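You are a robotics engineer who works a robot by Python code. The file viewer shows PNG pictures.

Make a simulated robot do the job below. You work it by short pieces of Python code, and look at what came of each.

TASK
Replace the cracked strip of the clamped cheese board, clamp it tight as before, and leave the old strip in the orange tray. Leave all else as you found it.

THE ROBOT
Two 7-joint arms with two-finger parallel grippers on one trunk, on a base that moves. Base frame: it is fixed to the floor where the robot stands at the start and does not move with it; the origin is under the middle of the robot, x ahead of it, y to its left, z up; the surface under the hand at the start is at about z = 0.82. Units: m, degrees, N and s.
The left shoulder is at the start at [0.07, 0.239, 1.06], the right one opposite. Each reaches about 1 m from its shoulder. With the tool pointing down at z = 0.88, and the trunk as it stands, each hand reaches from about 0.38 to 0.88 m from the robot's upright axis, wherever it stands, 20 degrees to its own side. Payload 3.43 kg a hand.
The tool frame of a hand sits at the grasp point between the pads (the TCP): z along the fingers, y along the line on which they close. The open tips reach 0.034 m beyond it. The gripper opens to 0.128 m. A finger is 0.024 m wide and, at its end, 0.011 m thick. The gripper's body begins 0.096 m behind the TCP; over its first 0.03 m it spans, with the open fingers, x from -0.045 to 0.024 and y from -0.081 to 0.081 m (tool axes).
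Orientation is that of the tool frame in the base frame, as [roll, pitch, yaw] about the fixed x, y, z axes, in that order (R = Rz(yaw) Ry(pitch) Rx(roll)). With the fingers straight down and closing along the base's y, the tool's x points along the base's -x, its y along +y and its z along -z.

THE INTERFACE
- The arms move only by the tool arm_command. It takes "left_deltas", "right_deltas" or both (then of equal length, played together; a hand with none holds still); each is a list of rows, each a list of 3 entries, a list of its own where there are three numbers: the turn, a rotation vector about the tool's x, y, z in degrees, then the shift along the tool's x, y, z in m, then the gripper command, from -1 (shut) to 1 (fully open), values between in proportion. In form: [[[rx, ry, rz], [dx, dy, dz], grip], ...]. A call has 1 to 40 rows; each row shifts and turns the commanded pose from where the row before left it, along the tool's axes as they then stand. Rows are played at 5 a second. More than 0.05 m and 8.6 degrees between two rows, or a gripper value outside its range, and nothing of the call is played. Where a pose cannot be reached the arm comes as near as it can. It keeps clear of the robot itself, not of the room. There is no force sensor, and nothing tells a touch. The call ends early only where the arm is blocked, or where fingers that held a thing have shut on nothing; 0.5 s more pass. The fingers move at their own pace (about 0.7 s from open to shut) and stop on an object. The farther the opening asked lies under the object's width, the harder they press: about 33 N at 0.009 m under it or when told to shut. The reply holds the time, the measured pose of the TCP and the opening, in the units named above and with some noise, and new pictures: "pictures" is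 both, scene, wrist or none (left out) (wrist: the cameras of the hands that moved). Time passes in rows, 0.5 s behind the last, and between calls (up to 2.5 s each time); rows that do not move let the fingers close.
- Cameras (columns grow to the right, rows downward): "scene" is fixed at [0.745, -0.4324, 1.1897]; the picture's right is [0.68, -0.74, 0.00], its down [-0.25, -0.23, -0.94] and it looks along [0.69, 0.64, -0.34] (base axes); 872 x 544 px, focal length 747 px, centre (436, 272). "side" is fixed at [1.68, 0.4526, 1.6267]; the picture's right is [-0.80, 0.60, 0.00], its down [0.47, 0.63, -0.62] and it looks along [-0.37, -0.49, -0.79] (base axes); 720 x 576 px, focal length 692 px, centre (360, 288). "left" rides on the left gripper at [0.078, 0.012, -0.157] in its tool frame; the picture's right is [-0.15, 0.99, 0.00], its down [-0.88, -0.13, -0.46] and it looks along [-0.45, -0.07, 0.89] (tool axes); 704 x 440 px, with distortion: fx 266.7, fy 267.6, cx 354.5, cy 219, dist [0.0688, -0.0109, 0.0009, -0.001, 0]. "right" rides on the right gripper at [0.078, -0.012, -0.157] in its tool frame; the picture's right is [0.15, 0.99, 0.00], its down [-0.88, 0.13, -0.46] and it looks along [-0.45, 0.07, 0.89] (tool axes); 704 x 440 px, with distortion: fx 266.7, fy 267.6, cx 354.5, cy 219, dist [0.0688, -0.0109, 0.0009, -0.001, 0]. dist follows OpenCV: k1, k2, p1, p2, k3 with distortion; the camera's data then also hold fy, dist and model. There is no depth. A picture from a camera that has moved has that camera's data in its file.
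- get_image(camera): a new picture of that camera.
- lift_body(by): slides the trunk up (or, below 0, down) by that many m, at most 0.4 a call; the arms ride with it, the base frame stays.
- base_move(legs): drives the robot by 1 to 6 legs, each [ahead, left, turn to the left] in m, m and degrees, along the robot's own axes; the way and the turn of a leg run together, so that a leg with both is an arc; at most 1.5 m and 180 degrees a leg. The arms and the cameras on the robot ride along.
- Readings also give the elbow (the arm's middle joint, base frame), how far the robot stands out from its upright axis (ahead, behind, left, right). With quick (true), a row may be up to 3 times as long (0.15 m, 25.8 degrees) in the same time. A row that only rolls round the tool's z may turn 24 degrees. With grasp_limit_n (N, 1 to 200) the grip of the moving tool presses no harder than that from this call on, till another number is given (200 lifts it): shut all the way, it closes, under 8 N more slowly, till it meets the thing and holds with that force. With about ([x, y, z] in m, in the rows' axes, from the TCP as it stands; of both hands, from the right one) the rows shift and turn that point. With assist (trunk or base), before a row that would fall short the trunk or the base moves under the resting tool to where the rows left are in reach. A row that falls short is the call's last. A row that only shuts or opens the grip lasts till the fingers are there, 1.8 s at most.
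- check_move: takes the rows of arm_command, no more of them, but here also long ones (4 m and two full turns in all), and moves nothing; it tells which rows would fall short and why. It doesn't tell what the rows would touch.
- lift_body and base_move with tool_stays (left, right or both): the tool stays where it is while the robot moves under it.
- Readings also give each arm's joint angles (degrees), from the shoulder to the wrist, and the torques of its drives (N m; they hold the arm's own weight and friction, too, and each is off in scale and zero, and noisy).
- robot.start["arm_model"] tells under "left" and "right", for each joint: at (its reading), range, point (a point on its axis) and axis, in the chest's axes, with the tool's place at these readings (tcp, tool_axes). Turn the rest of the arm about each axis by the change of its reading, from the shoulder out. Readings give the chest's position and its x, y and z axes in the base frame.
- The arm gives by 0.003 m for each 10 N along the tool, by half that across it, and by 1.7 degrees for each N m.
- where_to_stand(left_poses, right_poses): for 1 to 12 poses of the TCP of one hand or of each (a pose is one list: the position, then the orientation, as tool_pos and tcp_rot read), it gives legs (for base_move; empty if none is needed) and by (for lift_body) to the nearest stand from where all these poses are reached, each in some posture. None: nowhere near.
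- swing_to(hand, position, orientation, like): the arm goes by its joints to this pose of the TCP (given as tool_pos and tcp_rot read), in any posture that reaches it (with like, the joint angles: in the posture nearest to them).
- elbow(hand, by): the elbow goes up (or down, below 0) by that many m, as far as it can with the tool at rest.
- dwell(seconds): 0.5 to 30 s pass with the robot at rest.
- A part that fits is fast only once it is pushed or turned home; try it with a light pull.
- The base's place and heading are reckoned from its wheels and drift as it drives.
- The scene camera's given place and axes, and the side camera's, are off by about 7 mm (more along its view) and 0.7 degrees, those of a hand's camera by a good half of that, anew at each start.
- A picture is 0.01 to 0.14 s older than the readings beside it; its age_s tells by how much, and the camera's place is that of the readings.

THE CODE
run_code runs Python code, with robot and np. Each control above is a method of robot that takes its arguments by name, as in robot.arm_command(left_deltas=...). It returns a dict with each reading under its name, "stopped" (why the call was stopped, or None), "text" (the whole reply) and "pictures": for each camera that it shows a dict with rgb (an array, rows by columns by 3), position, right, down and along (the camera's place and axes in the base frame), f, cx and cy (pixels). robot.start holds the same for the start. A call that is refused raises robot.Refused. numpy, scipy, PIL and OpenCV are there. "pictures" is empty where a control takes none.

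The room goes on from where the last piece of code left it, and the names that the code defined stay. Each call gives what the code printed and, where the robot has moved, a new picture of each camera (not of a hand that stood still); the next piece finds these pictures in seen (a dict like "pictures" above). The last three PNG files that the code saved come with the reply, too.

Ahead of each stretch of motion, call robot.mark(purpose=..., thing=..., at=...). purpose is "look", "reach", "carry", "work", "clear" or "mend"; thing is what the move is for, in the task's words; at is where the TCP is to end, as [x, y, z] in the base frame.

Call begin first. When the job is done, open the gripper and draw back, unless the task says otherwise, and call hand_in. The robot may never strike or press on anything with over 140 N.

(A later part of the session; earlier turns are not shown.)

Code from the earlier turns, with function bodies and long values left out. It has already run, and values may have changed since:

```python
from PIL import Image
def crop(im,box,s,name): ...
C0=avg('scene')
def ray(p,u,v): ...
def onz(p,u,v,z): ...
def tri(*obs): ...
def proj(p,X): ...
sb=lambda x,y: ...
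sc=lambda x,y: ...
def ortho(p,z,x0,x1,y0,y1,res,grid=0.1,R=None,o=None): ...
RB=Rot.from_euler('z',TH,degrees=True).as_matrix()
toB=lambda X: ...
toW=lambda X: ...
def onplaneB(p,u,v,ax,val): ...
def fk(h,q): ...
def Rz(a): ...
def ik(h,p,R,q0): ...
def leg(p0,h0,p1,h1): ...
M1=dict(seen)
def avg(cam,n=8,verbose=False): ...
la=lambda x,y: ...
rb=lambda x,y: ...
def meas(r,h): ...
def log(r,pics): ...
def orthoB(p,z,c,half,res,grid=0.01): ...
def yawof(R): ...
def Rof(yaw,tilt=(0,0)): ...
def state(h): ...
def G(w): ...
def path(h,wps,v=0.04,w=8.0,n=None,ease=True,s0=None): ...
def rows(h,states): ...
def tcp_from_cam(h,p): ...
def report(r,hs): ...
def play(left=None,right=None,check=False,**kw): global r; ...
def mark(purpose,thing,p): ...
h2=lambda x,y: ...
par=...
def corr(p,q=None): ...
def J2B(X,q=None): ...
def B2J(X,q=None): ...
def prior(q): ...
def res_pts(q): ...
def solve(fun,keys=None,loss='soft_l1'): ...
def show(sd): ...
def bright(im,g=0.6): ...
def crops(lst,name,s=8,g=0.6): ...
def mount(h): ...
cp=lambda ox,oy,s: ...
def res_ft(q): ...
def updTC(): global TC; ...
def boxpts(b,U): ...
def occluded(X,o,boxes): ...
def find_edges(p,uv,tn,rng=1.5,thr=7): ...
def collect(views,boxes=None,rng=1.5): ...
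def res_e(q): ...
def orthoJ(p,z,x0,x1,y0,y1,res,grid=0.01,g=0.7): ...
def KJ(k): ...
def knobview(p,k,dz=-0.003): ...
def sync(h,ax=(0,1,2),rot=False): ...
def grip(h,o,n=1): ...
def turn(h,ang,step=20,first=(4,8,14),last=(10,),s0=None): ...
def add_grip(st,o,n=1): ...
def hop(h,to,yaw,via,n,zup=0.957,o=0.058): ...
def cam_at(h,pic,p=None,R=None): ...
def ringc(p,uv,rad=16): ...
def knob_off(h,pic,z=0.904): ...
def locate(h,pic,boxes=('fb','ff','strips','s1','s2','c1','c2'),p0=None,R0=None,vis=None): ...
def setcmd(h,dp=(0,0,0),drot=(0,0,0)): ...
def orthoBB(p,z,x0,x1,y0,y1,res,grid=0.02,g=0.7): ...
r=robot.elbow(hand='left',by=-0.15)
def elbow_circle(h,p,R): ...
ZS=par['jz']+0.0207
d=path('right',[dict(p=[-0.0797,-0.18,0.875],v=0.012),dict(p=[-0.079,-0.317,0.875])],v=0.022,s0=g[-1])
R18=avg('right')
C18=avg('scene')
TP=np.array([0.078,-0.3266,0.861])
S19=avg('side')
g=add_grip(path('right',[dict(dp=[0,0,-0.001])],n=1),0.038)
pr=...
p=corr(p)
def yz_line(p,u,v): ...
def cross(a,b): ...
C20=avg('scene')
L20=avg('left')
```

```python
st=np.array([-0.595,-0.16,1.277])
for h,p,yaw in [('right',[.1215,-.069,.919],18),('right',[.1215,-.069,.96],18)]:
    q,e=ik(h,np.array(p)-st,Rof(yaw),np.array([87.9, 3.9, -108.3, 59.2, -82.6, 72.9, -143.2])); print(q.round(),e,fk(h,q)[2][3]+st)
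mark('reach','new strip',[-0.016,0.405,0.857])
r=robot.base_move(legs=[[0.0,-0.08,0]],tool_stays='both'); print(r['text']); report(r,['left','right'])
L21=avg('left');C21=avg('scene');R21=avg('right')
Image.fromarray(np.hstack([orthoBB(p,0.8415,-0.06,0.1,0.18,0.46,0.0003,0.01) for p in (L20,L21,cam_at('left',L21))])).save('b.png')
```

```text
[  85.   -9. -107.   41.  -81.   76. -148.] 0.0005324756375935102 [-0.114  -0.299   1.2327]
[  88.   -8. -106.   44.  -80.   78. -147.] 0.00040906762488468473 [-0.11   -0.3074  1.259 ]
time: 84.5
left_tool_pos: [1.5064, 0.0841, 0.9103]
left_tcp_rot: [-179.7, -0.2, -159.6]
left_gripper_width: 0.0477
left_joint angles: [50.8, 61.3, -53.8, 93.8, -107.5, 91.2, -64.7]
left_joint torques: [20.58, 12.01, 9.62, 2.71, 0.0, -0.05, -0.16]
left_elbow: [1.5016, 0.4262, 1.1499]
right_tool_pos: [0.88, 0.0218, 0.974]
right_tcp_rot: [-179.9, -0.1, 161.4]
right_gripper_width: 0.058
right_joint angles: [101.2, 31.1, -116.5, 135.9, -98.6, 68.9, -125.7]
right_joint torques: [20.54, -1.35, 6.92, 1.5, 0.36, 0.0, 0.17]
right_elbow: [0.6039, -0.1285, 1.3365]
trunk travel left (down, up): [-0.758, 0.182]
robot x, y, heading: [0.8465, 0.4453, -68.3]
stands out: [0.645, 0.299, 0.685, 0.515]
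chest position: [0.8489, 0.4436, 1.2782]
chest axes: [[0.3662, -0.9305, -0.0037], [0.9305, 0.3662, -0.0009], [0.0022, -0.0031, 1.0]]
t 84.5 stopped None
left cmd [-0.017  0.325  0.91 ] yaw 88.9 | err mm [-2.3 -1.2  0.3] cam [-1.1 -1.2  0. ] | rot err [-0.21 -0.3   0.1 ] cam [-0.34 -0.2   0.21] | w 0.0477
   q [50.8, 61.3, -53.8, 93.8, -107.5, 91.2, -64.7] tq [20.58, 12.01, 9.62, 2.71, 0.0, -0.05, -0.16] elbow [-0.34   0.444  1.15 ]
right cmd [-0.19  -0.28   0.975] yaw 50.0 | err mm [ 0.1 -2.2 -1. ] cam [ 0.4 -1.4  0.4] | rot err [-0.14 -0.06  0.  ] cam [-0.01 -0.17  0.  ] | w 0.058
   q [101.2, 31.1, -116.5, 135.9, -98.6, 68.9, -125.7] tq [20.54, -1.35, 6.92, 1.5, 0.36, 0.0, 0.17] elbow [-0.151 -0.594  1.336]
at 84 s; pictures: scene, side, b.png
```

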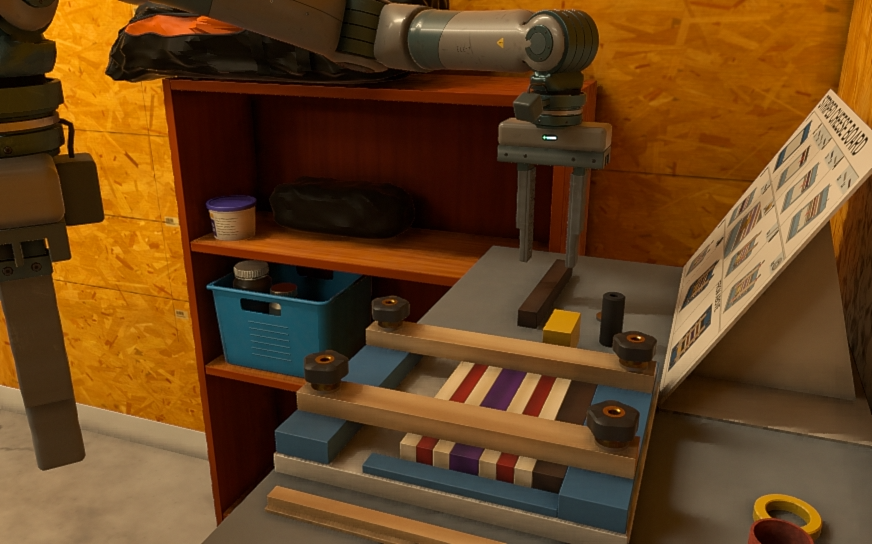

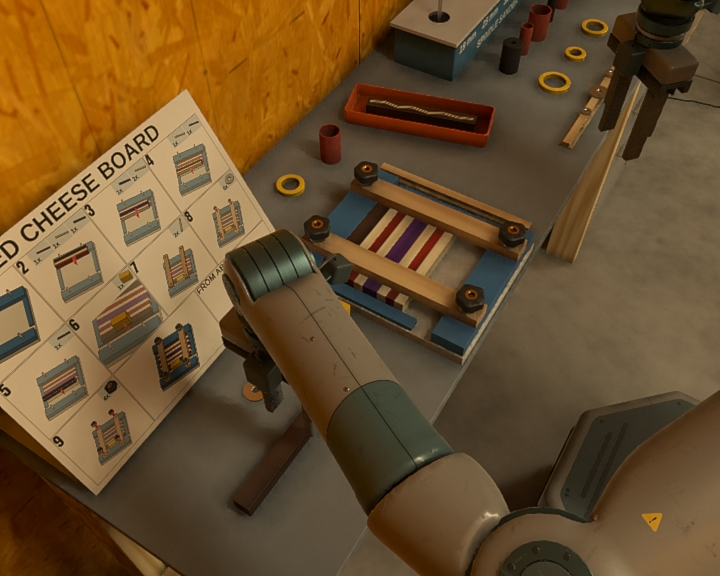

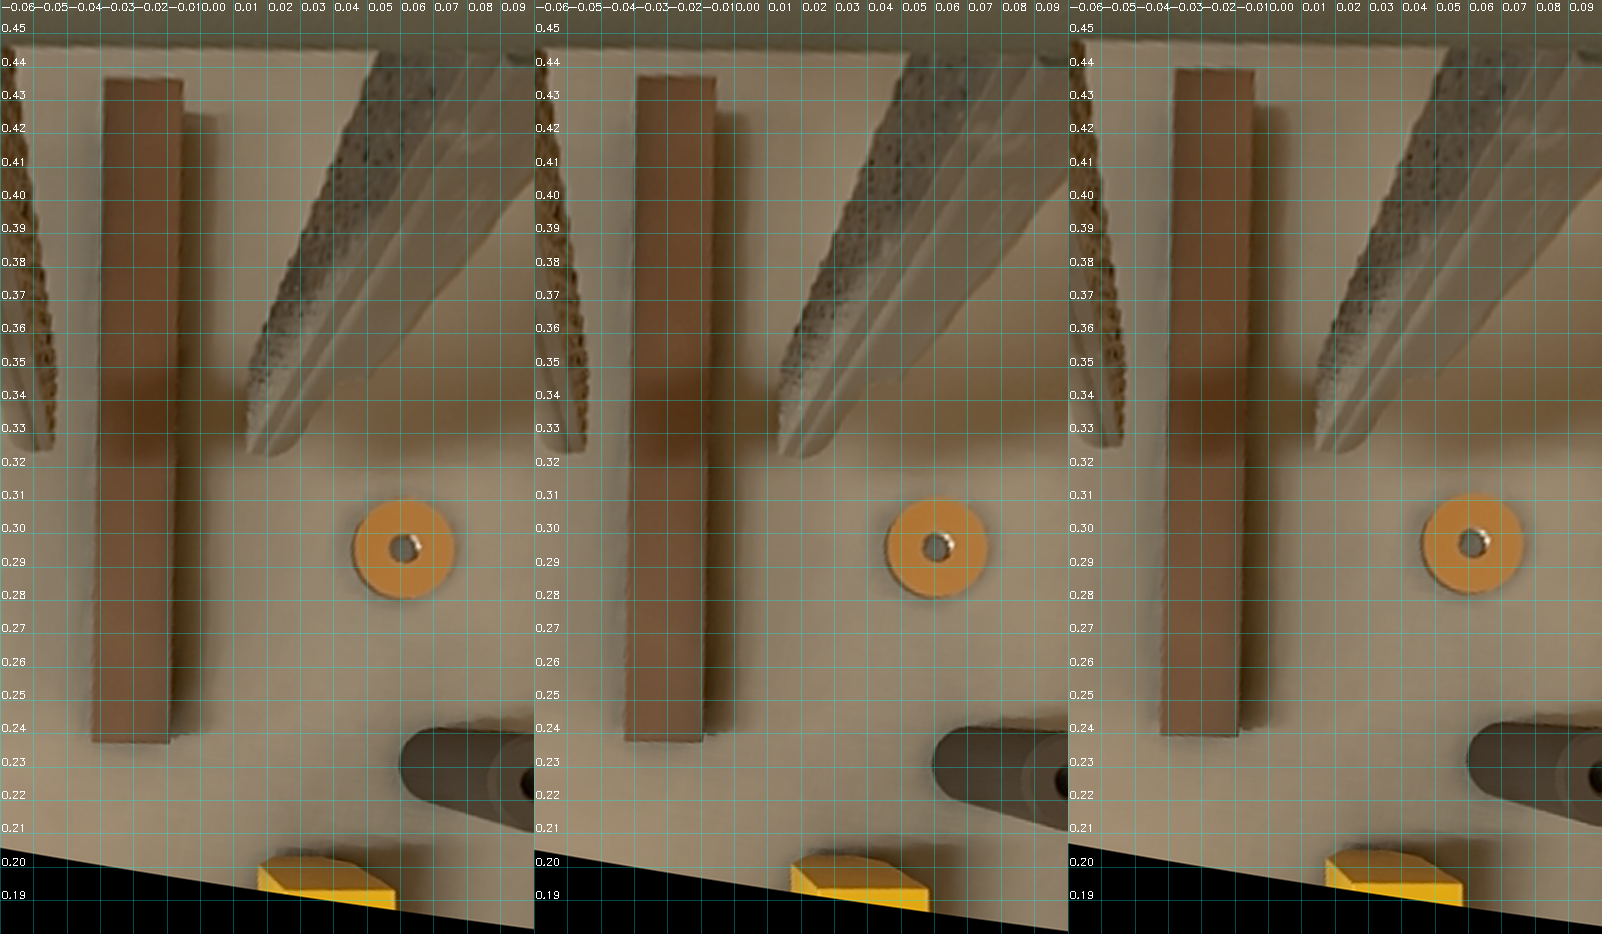

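```python
setcmd('left',(-1.2,-0.9,-0.4),(-0.3,-0.25,0.18))
NG=np.array([-0.0177,0.400,0.8578])
pl=path('left',[dict(p=[NG[0],0.39,0.885],yaw=88.95,tilt=(0,0)),dict(p=NG,v=0.012,o=0.04)],v=0.025)
mark('reach','new strip',NG)
play(add_grip(pl,0))
print(r['stands out'])
L22=avg('left');C22=avg('scene')
Image.fromarray(np.hstack([orthoBB(p,0.8415,-0.06,0.1,0.22,0.46,0.0003,0.01) for p in (L22,cam_at('left',L22))])).save('b.png')
crops([(C22,(500,220,640,350))],'a.png',7)
```

```text
t 86.7 stopped None
left cmd [-0.0177  0.4     0.8578] yaw 89.0 | err mm [ 0.5 -0.8  0. ] cam [-0.9  0.8  0.1] | rot err [-0.3   0.01  0.05] cam [-0.17  0.02  0.14] | w 0.023
   q [47.3, 62.5, -54.3, 81.8, -107.6, 83.7, -76.8] tq [20.84, 14.21, 9.59, 3.01, -0.02, 0.03, -0.12] elbow [-0.353  0.45   1.14 ]
[0.646, 0.299, 0.686, 0.514]
at 87 s; pictures: scene, left, side, b.png, a.png
```

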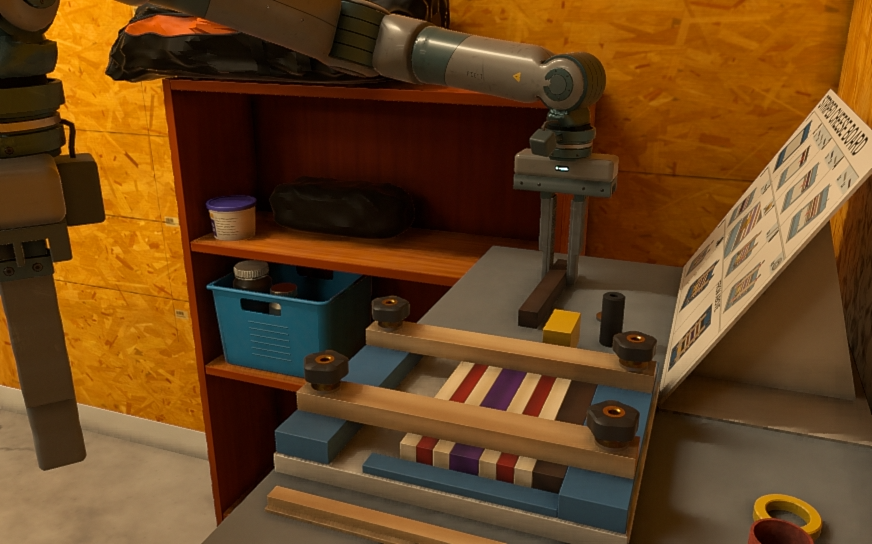

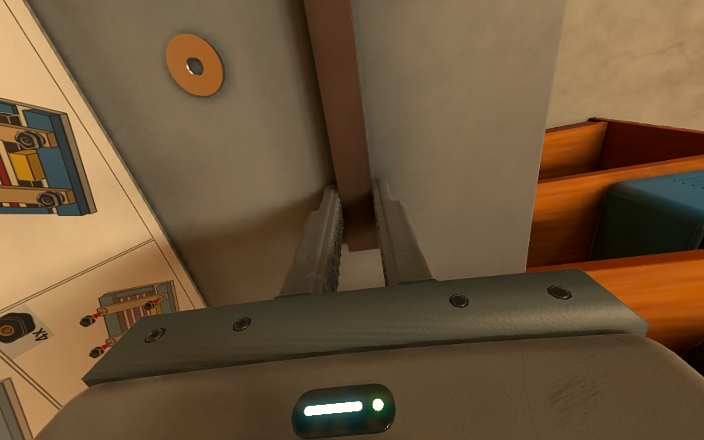

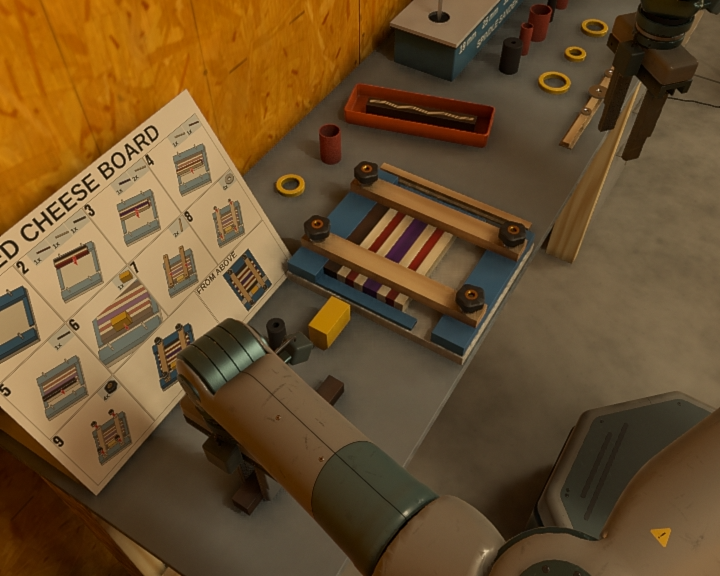

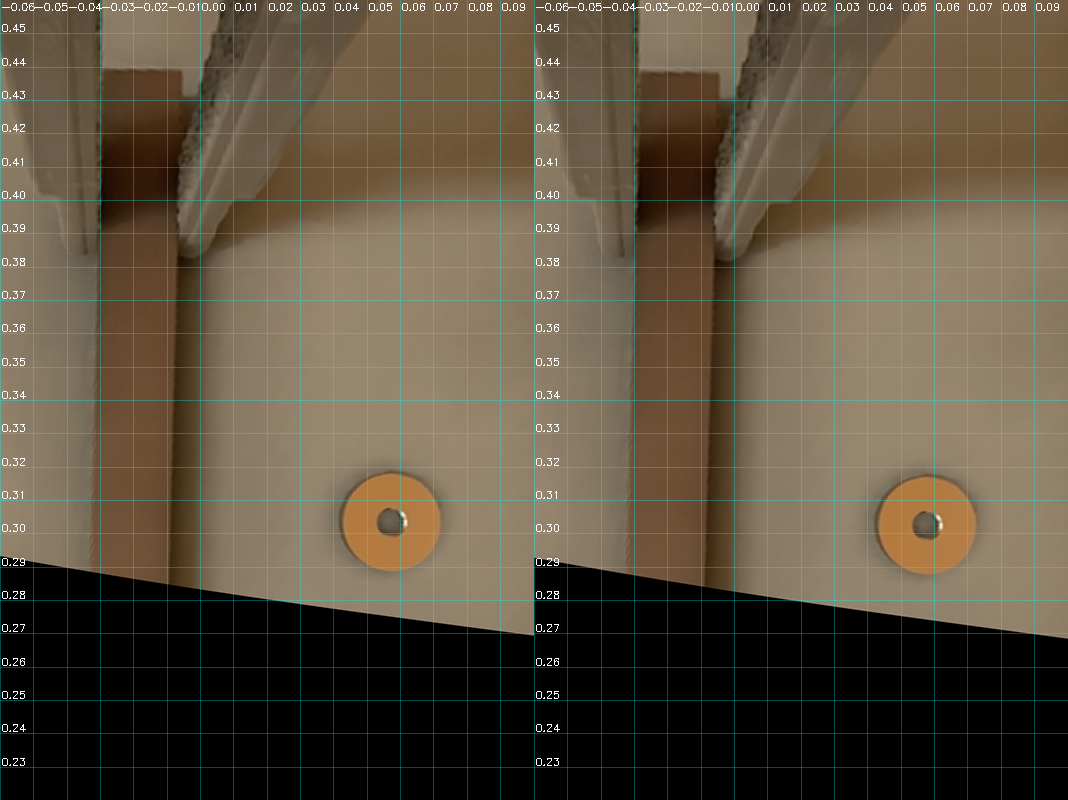

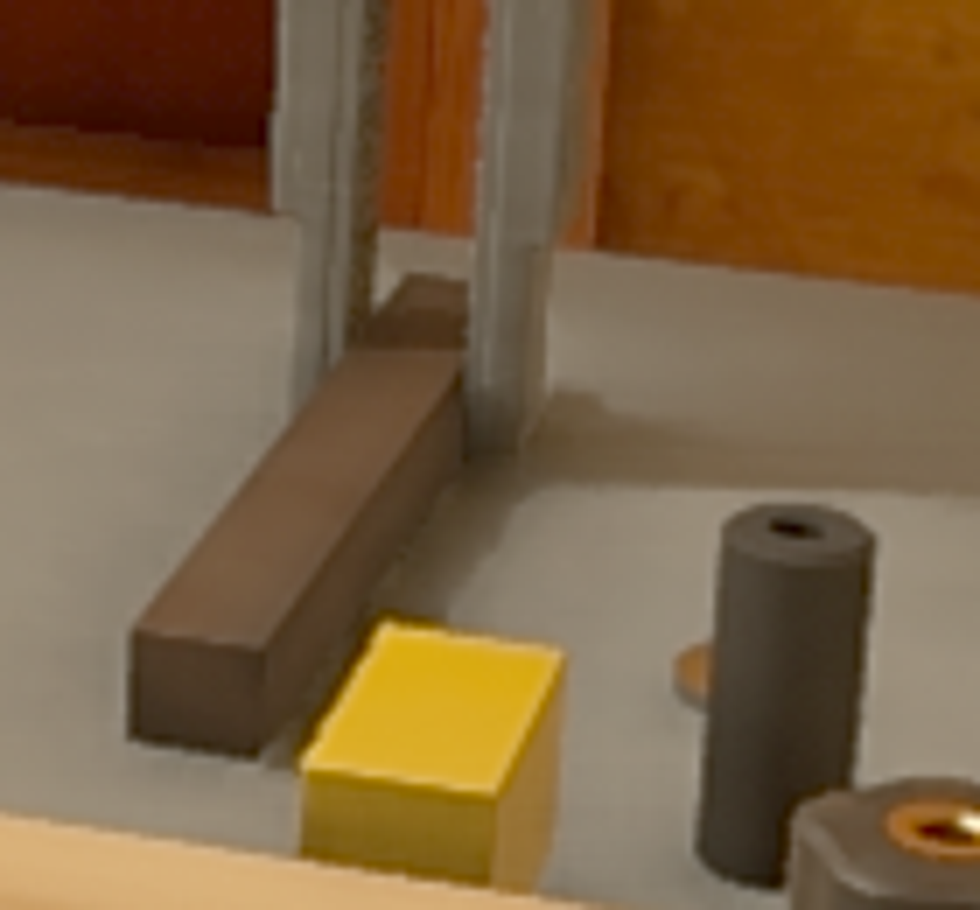

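```python
XC=-0.0792
pl=path('left',[dict(dp=[-0.002,-0.004,0.016],v=0.012),dict(p=[-0.058,0.335,0.889]),dict(p=[XC,0.289,0.8815],yaw=90.1,tilt=(0.6,0),v=0.016)],v=0.022)
mark('carry','new strip',pl[-1][:3])
play(pl)
L23=avg('left');C23=avg('scene');S23=avg('side')
crops([(S23,(340,280,480,400))],'a.png',8);crops([(C23,(400,260,560,380))],'c.png',7)
Image.fromarray(np.hstack([orthoBB(p,ZS+0.004,-0.13,-0.02,0.06,0.33,0.0003,0.01) for p in (S23,C23,cam_at('left',L23))])).save('b.png')
```

```text
t 89.2 stopped None
left cmd [-0.0792  0.289   0.8815] yaw 90.1 | err mm [-2.1 -0.1  1.3] cam [-1.1  0.6  1.4] | rot err [-0.   0.   0.1] cam [0.08 0.02 0.15] | w 0.023
   q [44.1, 65.2, -54.9, 107.2, -109.8, 88.0, -53.3] tq [17.65, 13.07, 9.76, 3.28, 0.01, -0.07, -0.1] elbow [-0.375  0.46   1.144]
at 89 s; pictures: scene, left, side, a.png, c.png, b.png
```

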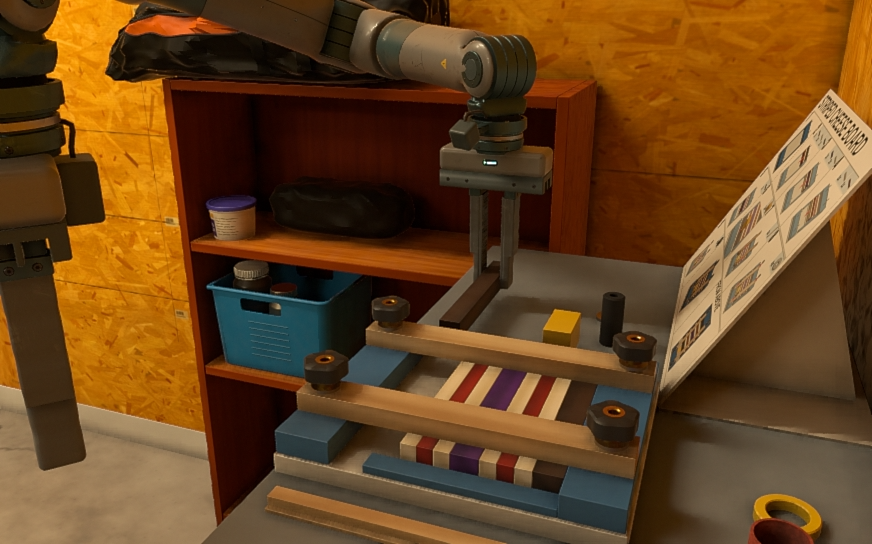

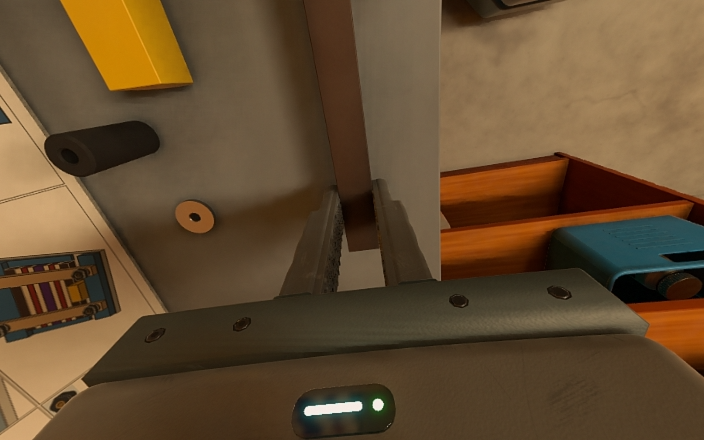

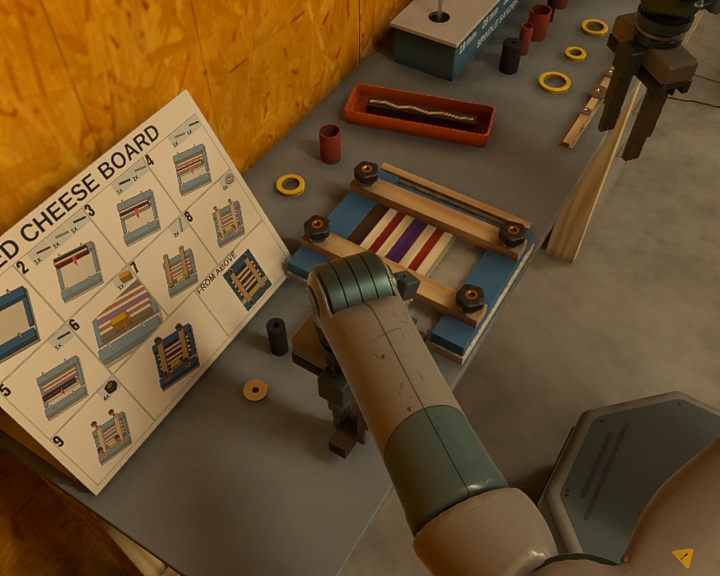

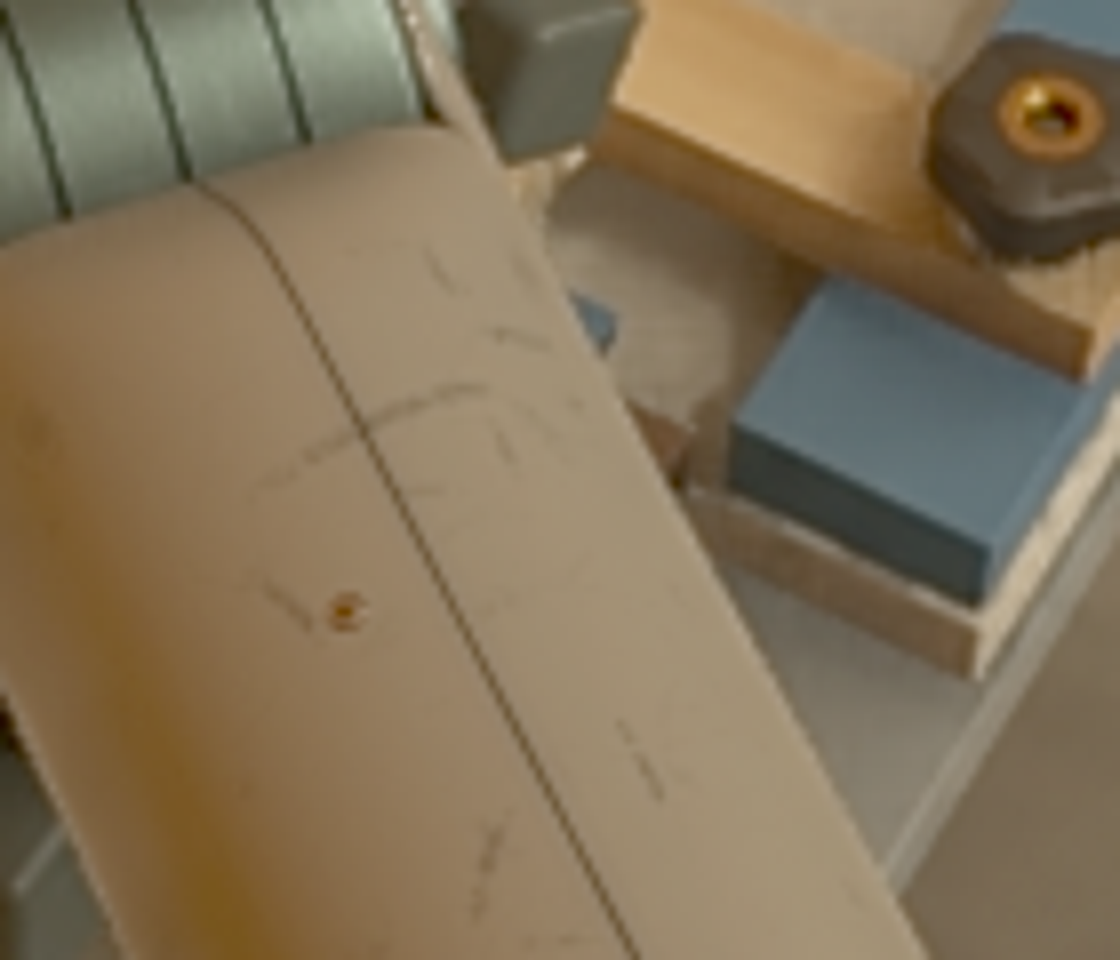

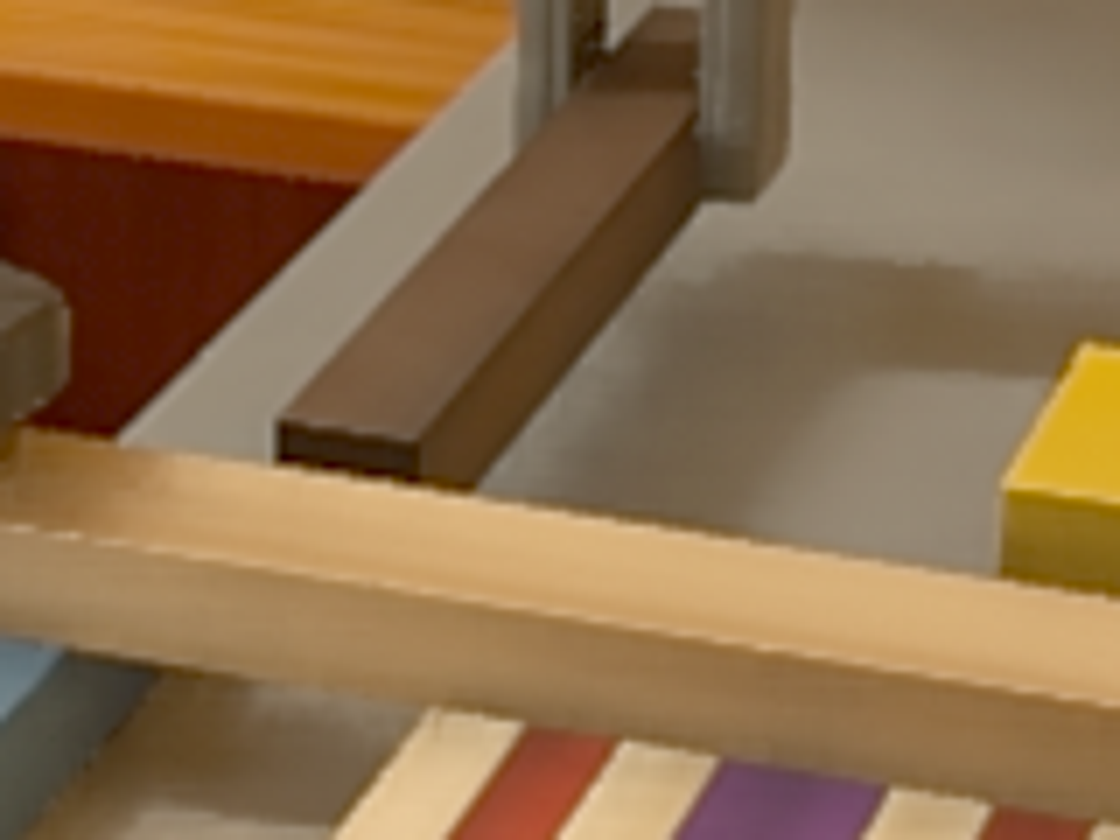

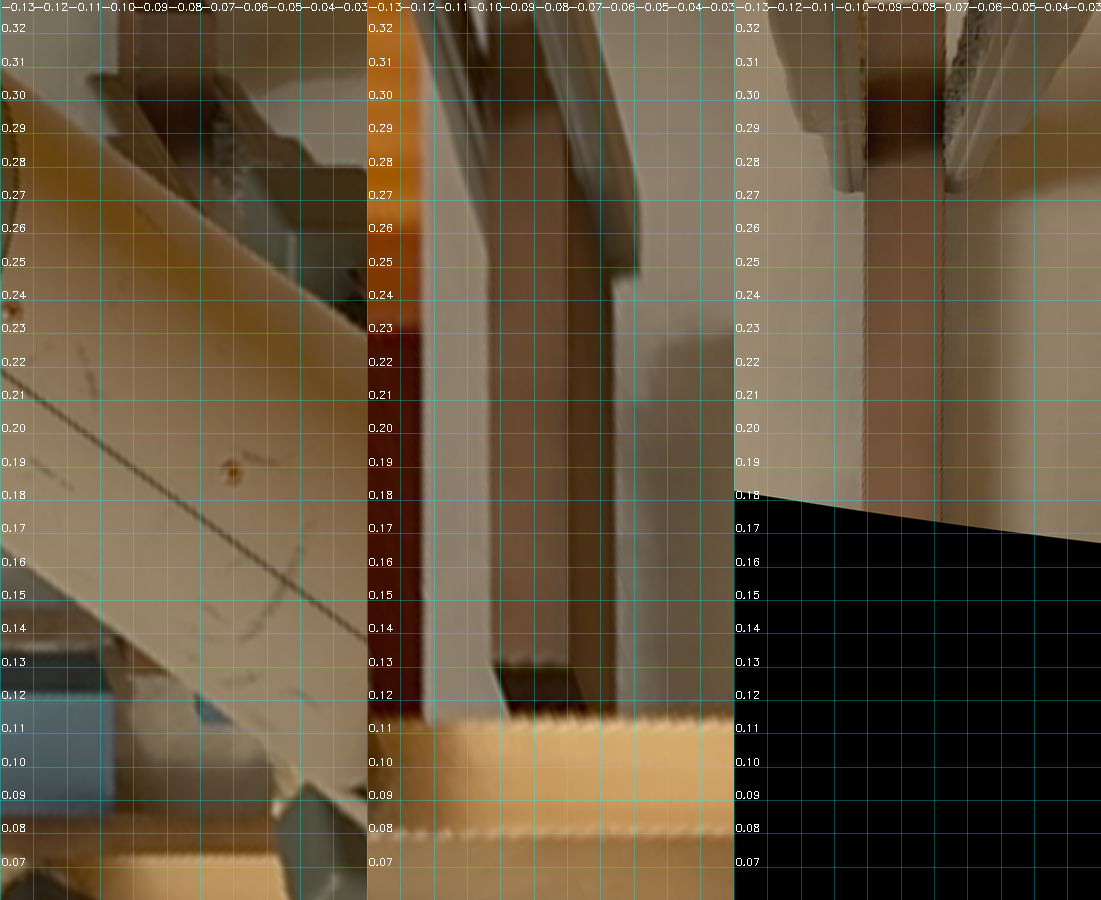

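```python
s_=cp(340,280,8);c_=cp(400,260,7)
X,e=tri((corr(S23),*s_(692,431)),(corr(C23),*c_(275,419))); print('nose',toB(X),e)
print('fence',onplaneB(corr(S23),*s_(729,421),2,ZS), onplaneB(corr(C23),*c_(422,439),1,0.127))
for z in (ZS,): print(toB(onz(corr(C23),*c_(62,648),z)))
```

```text
nose [-0.0919  0.1283  0.865 ] [1.1746066010644207e-05, 1.174606601045356e-05]
fence [-0.0948  0.1198  0.8596] [-0.0672  0.127   0.8661]
[-0.096   0.0522  0.8596]
at 89 s; pictures: none, as the robot has not moved
```

```python
z1=0.8815-0.0064
pl=path('left',[dict(p=[XC+0.0003,0.276,0.879]),dict(p=[XC+0.0003,0.262,z1]),dict(p=[XC+0.0003,0.237,z1],v=0.005)],v=0.007)
mark('work','new strip',[XC,0.137,z1])
play(pl)
L24=avg('left');C24=avg('scene');S24=avg('side')
crops([(S24,(340,280,480,400))],'a.png',8);crops([(C24,(350,280,510,400))],'c.png',7)
```

```text
t 91.7 stopped None
left cmd [-0.0789  0.237   0.8751] yaw 90.1 | err mm [0.3 0.1 0.6] cam [0.7 0.2 1.7] | rot err [-0.5  0.1  0. ] cam [-0.36 -0.02  0.01] | w 0.023
   q [44.7, 60.5, -56.0, 109.8, -112.0, 90.4, -47.2] tq [18.89, 11.22, 8.66, 3.12, -0.15, -0.01, -0.1] elbow [-0.352  0.441  1.122]
at 92 s; pictures: scene, left, side, a.png, c.png
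```

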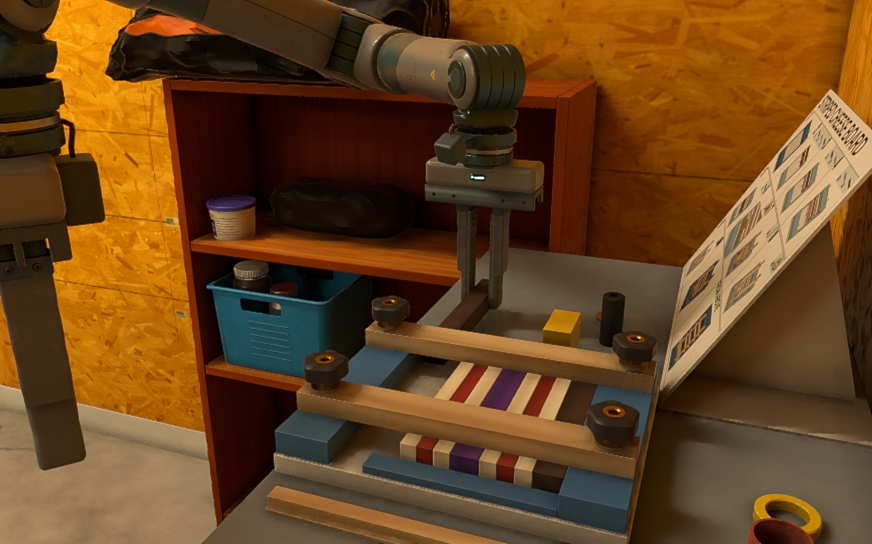

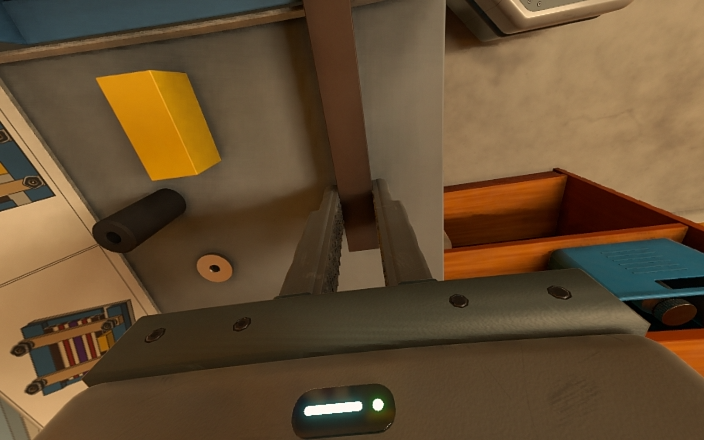

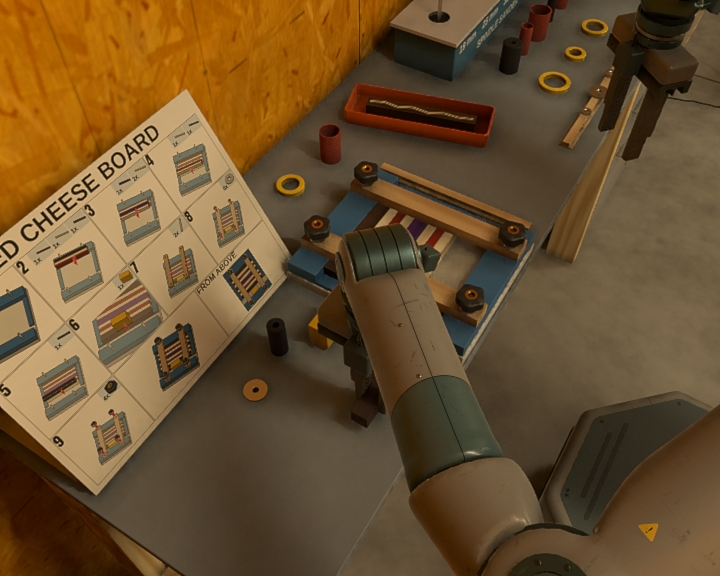

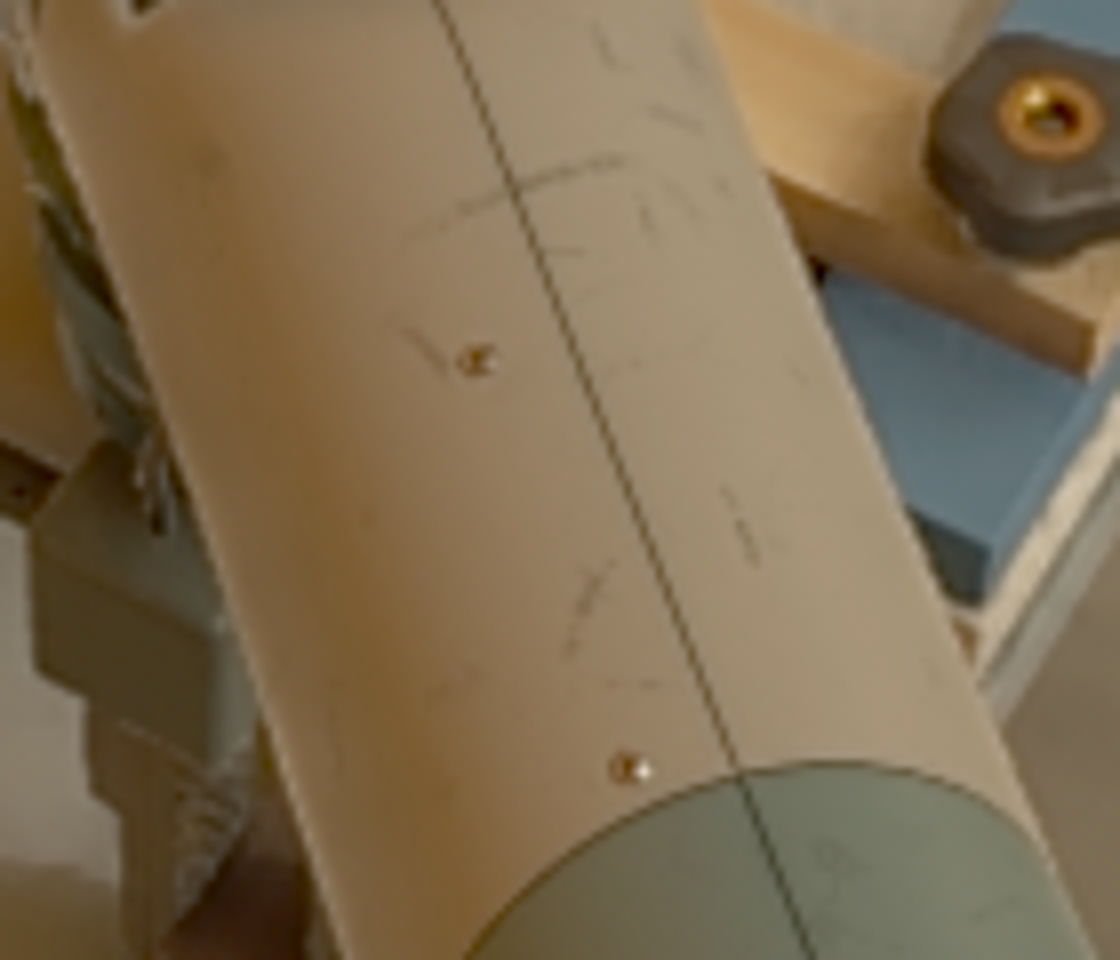

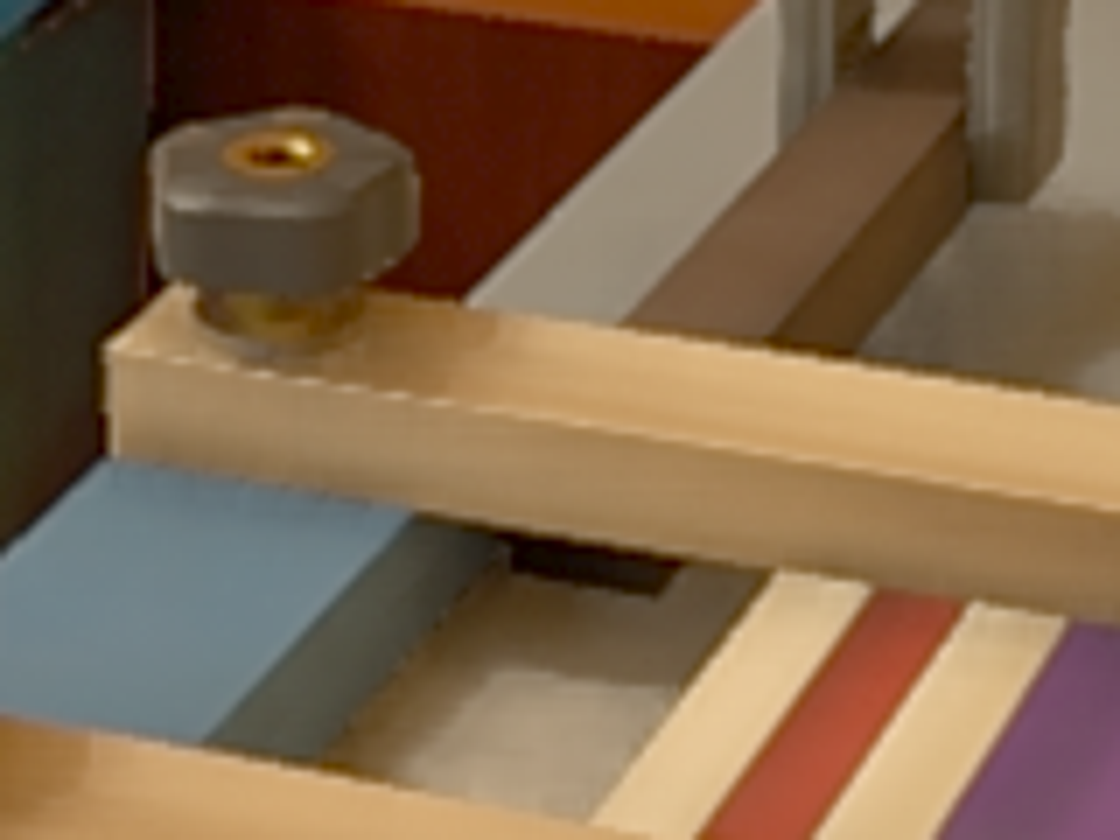

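```python
c_=cp(350,280,7); nose=toB(onz(corr(C24),*c_(512,572),par['jz'])); print(nose,toB(onz(corr(C24),*c_(660,598),par['jz'])))
assert nose[1]<0.081
pl=path('left',[dict(p=[XC+0.0002,0.205,z1-0.0003],tilt=(0.4,0),v=0.009),dict(p=[XC-0.0011,0.139,z1-0.0004],yaw=92.4,tilt=(0.3,0))],v=0.013)
play(pl)
L25=avg('left');C25=avg('scene');S25=avg('side')
L25l=locate('left',L25)
Image.fromarray(np.hstack([orthoBB(p,ZS,-0.13,-0.02,-0.12,0.2,0.0003,0.01) for p in (C25,L25l)])).save('b.png')
```

```text
[-0.0903  0.0765  0.8389] [-0.0668  0.0764  0.8389]
t 95.0 stopped None
left cmd [-0.0803  0.139   0.8747] yaw 92.4 | err mm [-1.1  0.4 -0.1] cam [-0.4  0.6  1. ] | rot err [-0.31  0.2  -0.3 ] cam [-0.14  0.24 -0.31] | w 0.023
   q [46.5, 50.6, -58.3, 114.4, -115.6, 96.7, -33.2] tq [20.05, 9.54, 9.08, 4.38, 0.11, 0.04, -0.2] elbow [-0.306  0.396  1.089]
left located: dp mm [-0.46  0.14  0.87] drot deg [-0.17  0.28 -0.43] n 235 med px 0.18
at 95 s; pictures: scene, left, side, b.png
```

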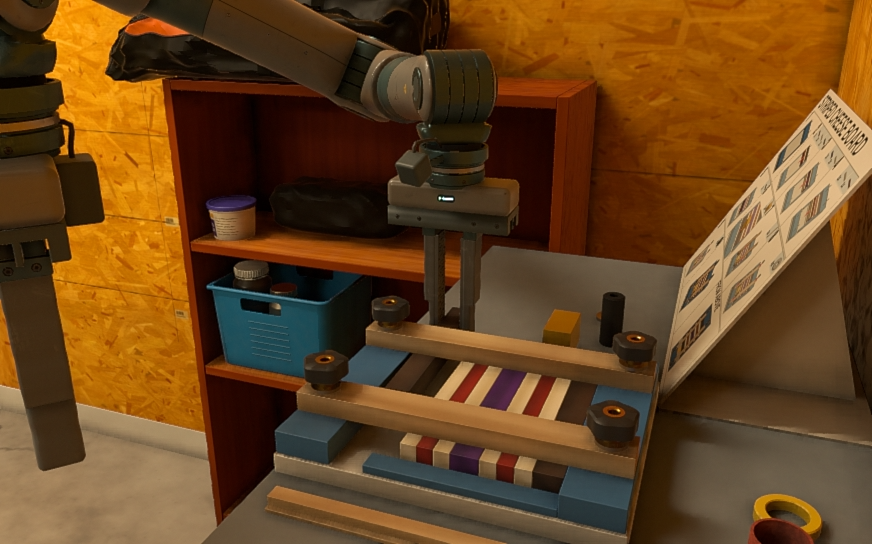

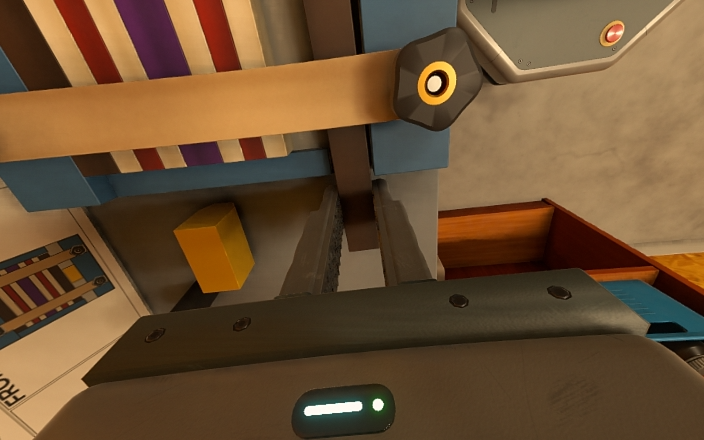

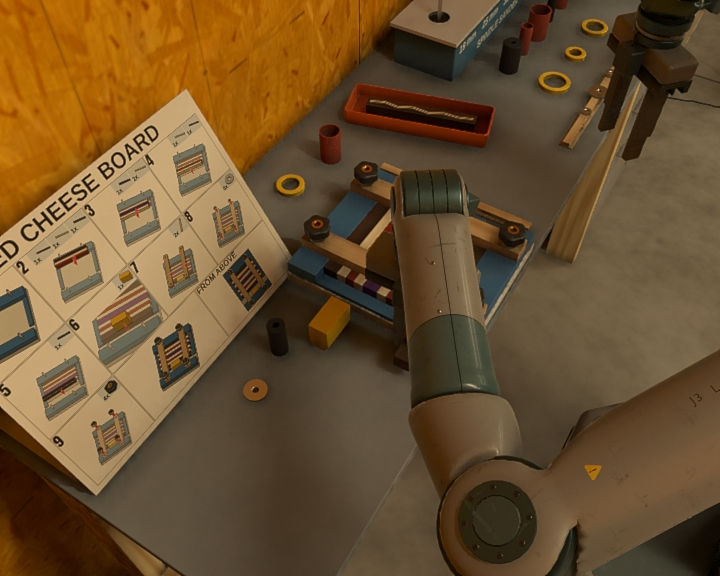

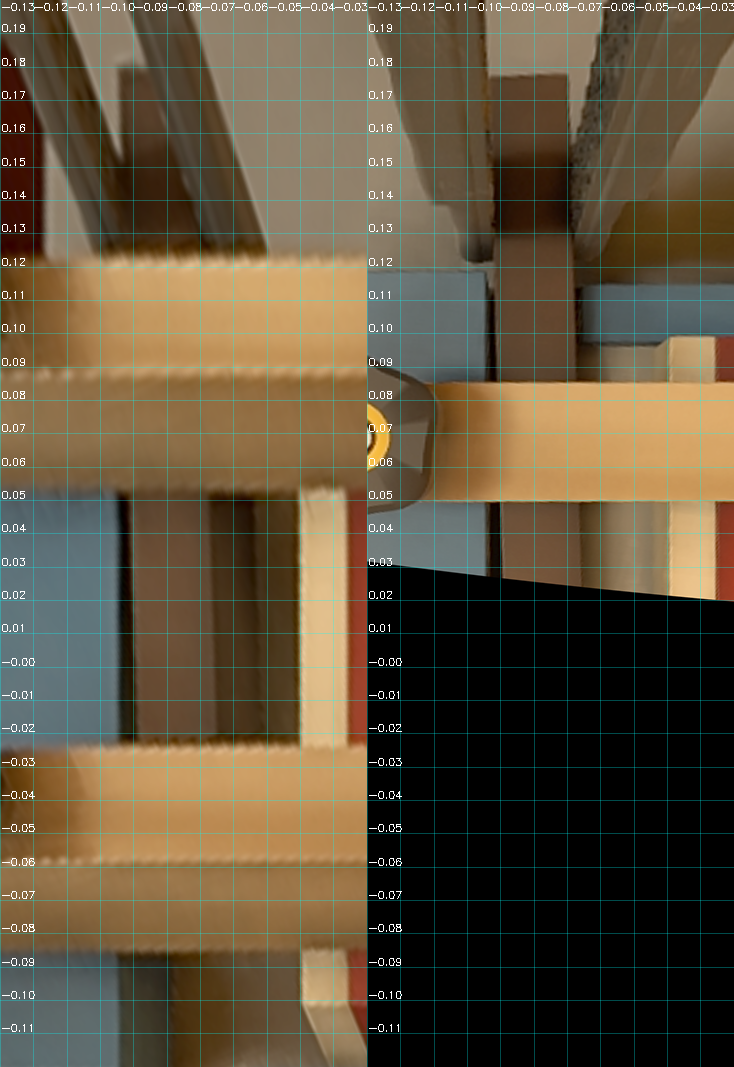

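```python
g=add_grip(path('left',[dict(dp=[0,-0.002,0],yaw=93.4)],n=1),0.038)
b=path('left',[dict(p=[-0.0825,0.197,0.879],yaw=92.5,tilt=(0,0))],v=0.02,s0=g[-1])
b=add_grip(b+[b[-1]],0)
pu=path('left',[dict(p=[-0.081,0.18,0.879],v=0.008),dict(p=[-0.080,0.152,0.879])],v=0.008,s0=b[-1])
mark('work','new strip',[-0.079,0.111,0.879])
play(g+b+pu)
L26=avg('left');C26=avg('scene');S26=avg('side')
L26l=locate('left',L26)
Image.fromarray(np.hstack([orthoBB(p,z,-0.13,-0.02,-0.12,0.2,0.0003,0.01) for p,z in ((C26,ZS),(C26,par['jz']),(L26l,ZS))])).save('b.png')
```

```text
t 99.3 stopped None
left cmd [-0.08   0.152  0.879] yaw 92.5 | err mm [-0.9  2.5  0.7] cam [-0.8  2.2  0.6] | rot err [0.2  0.01 0.2 ] cam [ 0.25 -0.18  0.29] | w 0.0
   q [46.5, 52.3, -57.7, 114.3, -115.0, 96.1, -34.1] tq [20.14, 8.59, 8.53, 4.08, 0.09, -0.22, -0.12] elbow [-0.314  0.404  1.099]
left located: dp mm [0.54 2.85 0.36] drot deg [-0.14 -0.05 -0.08] n 203 med px 0.23
at 99 s; pictures: scene, left, side, b.png
```

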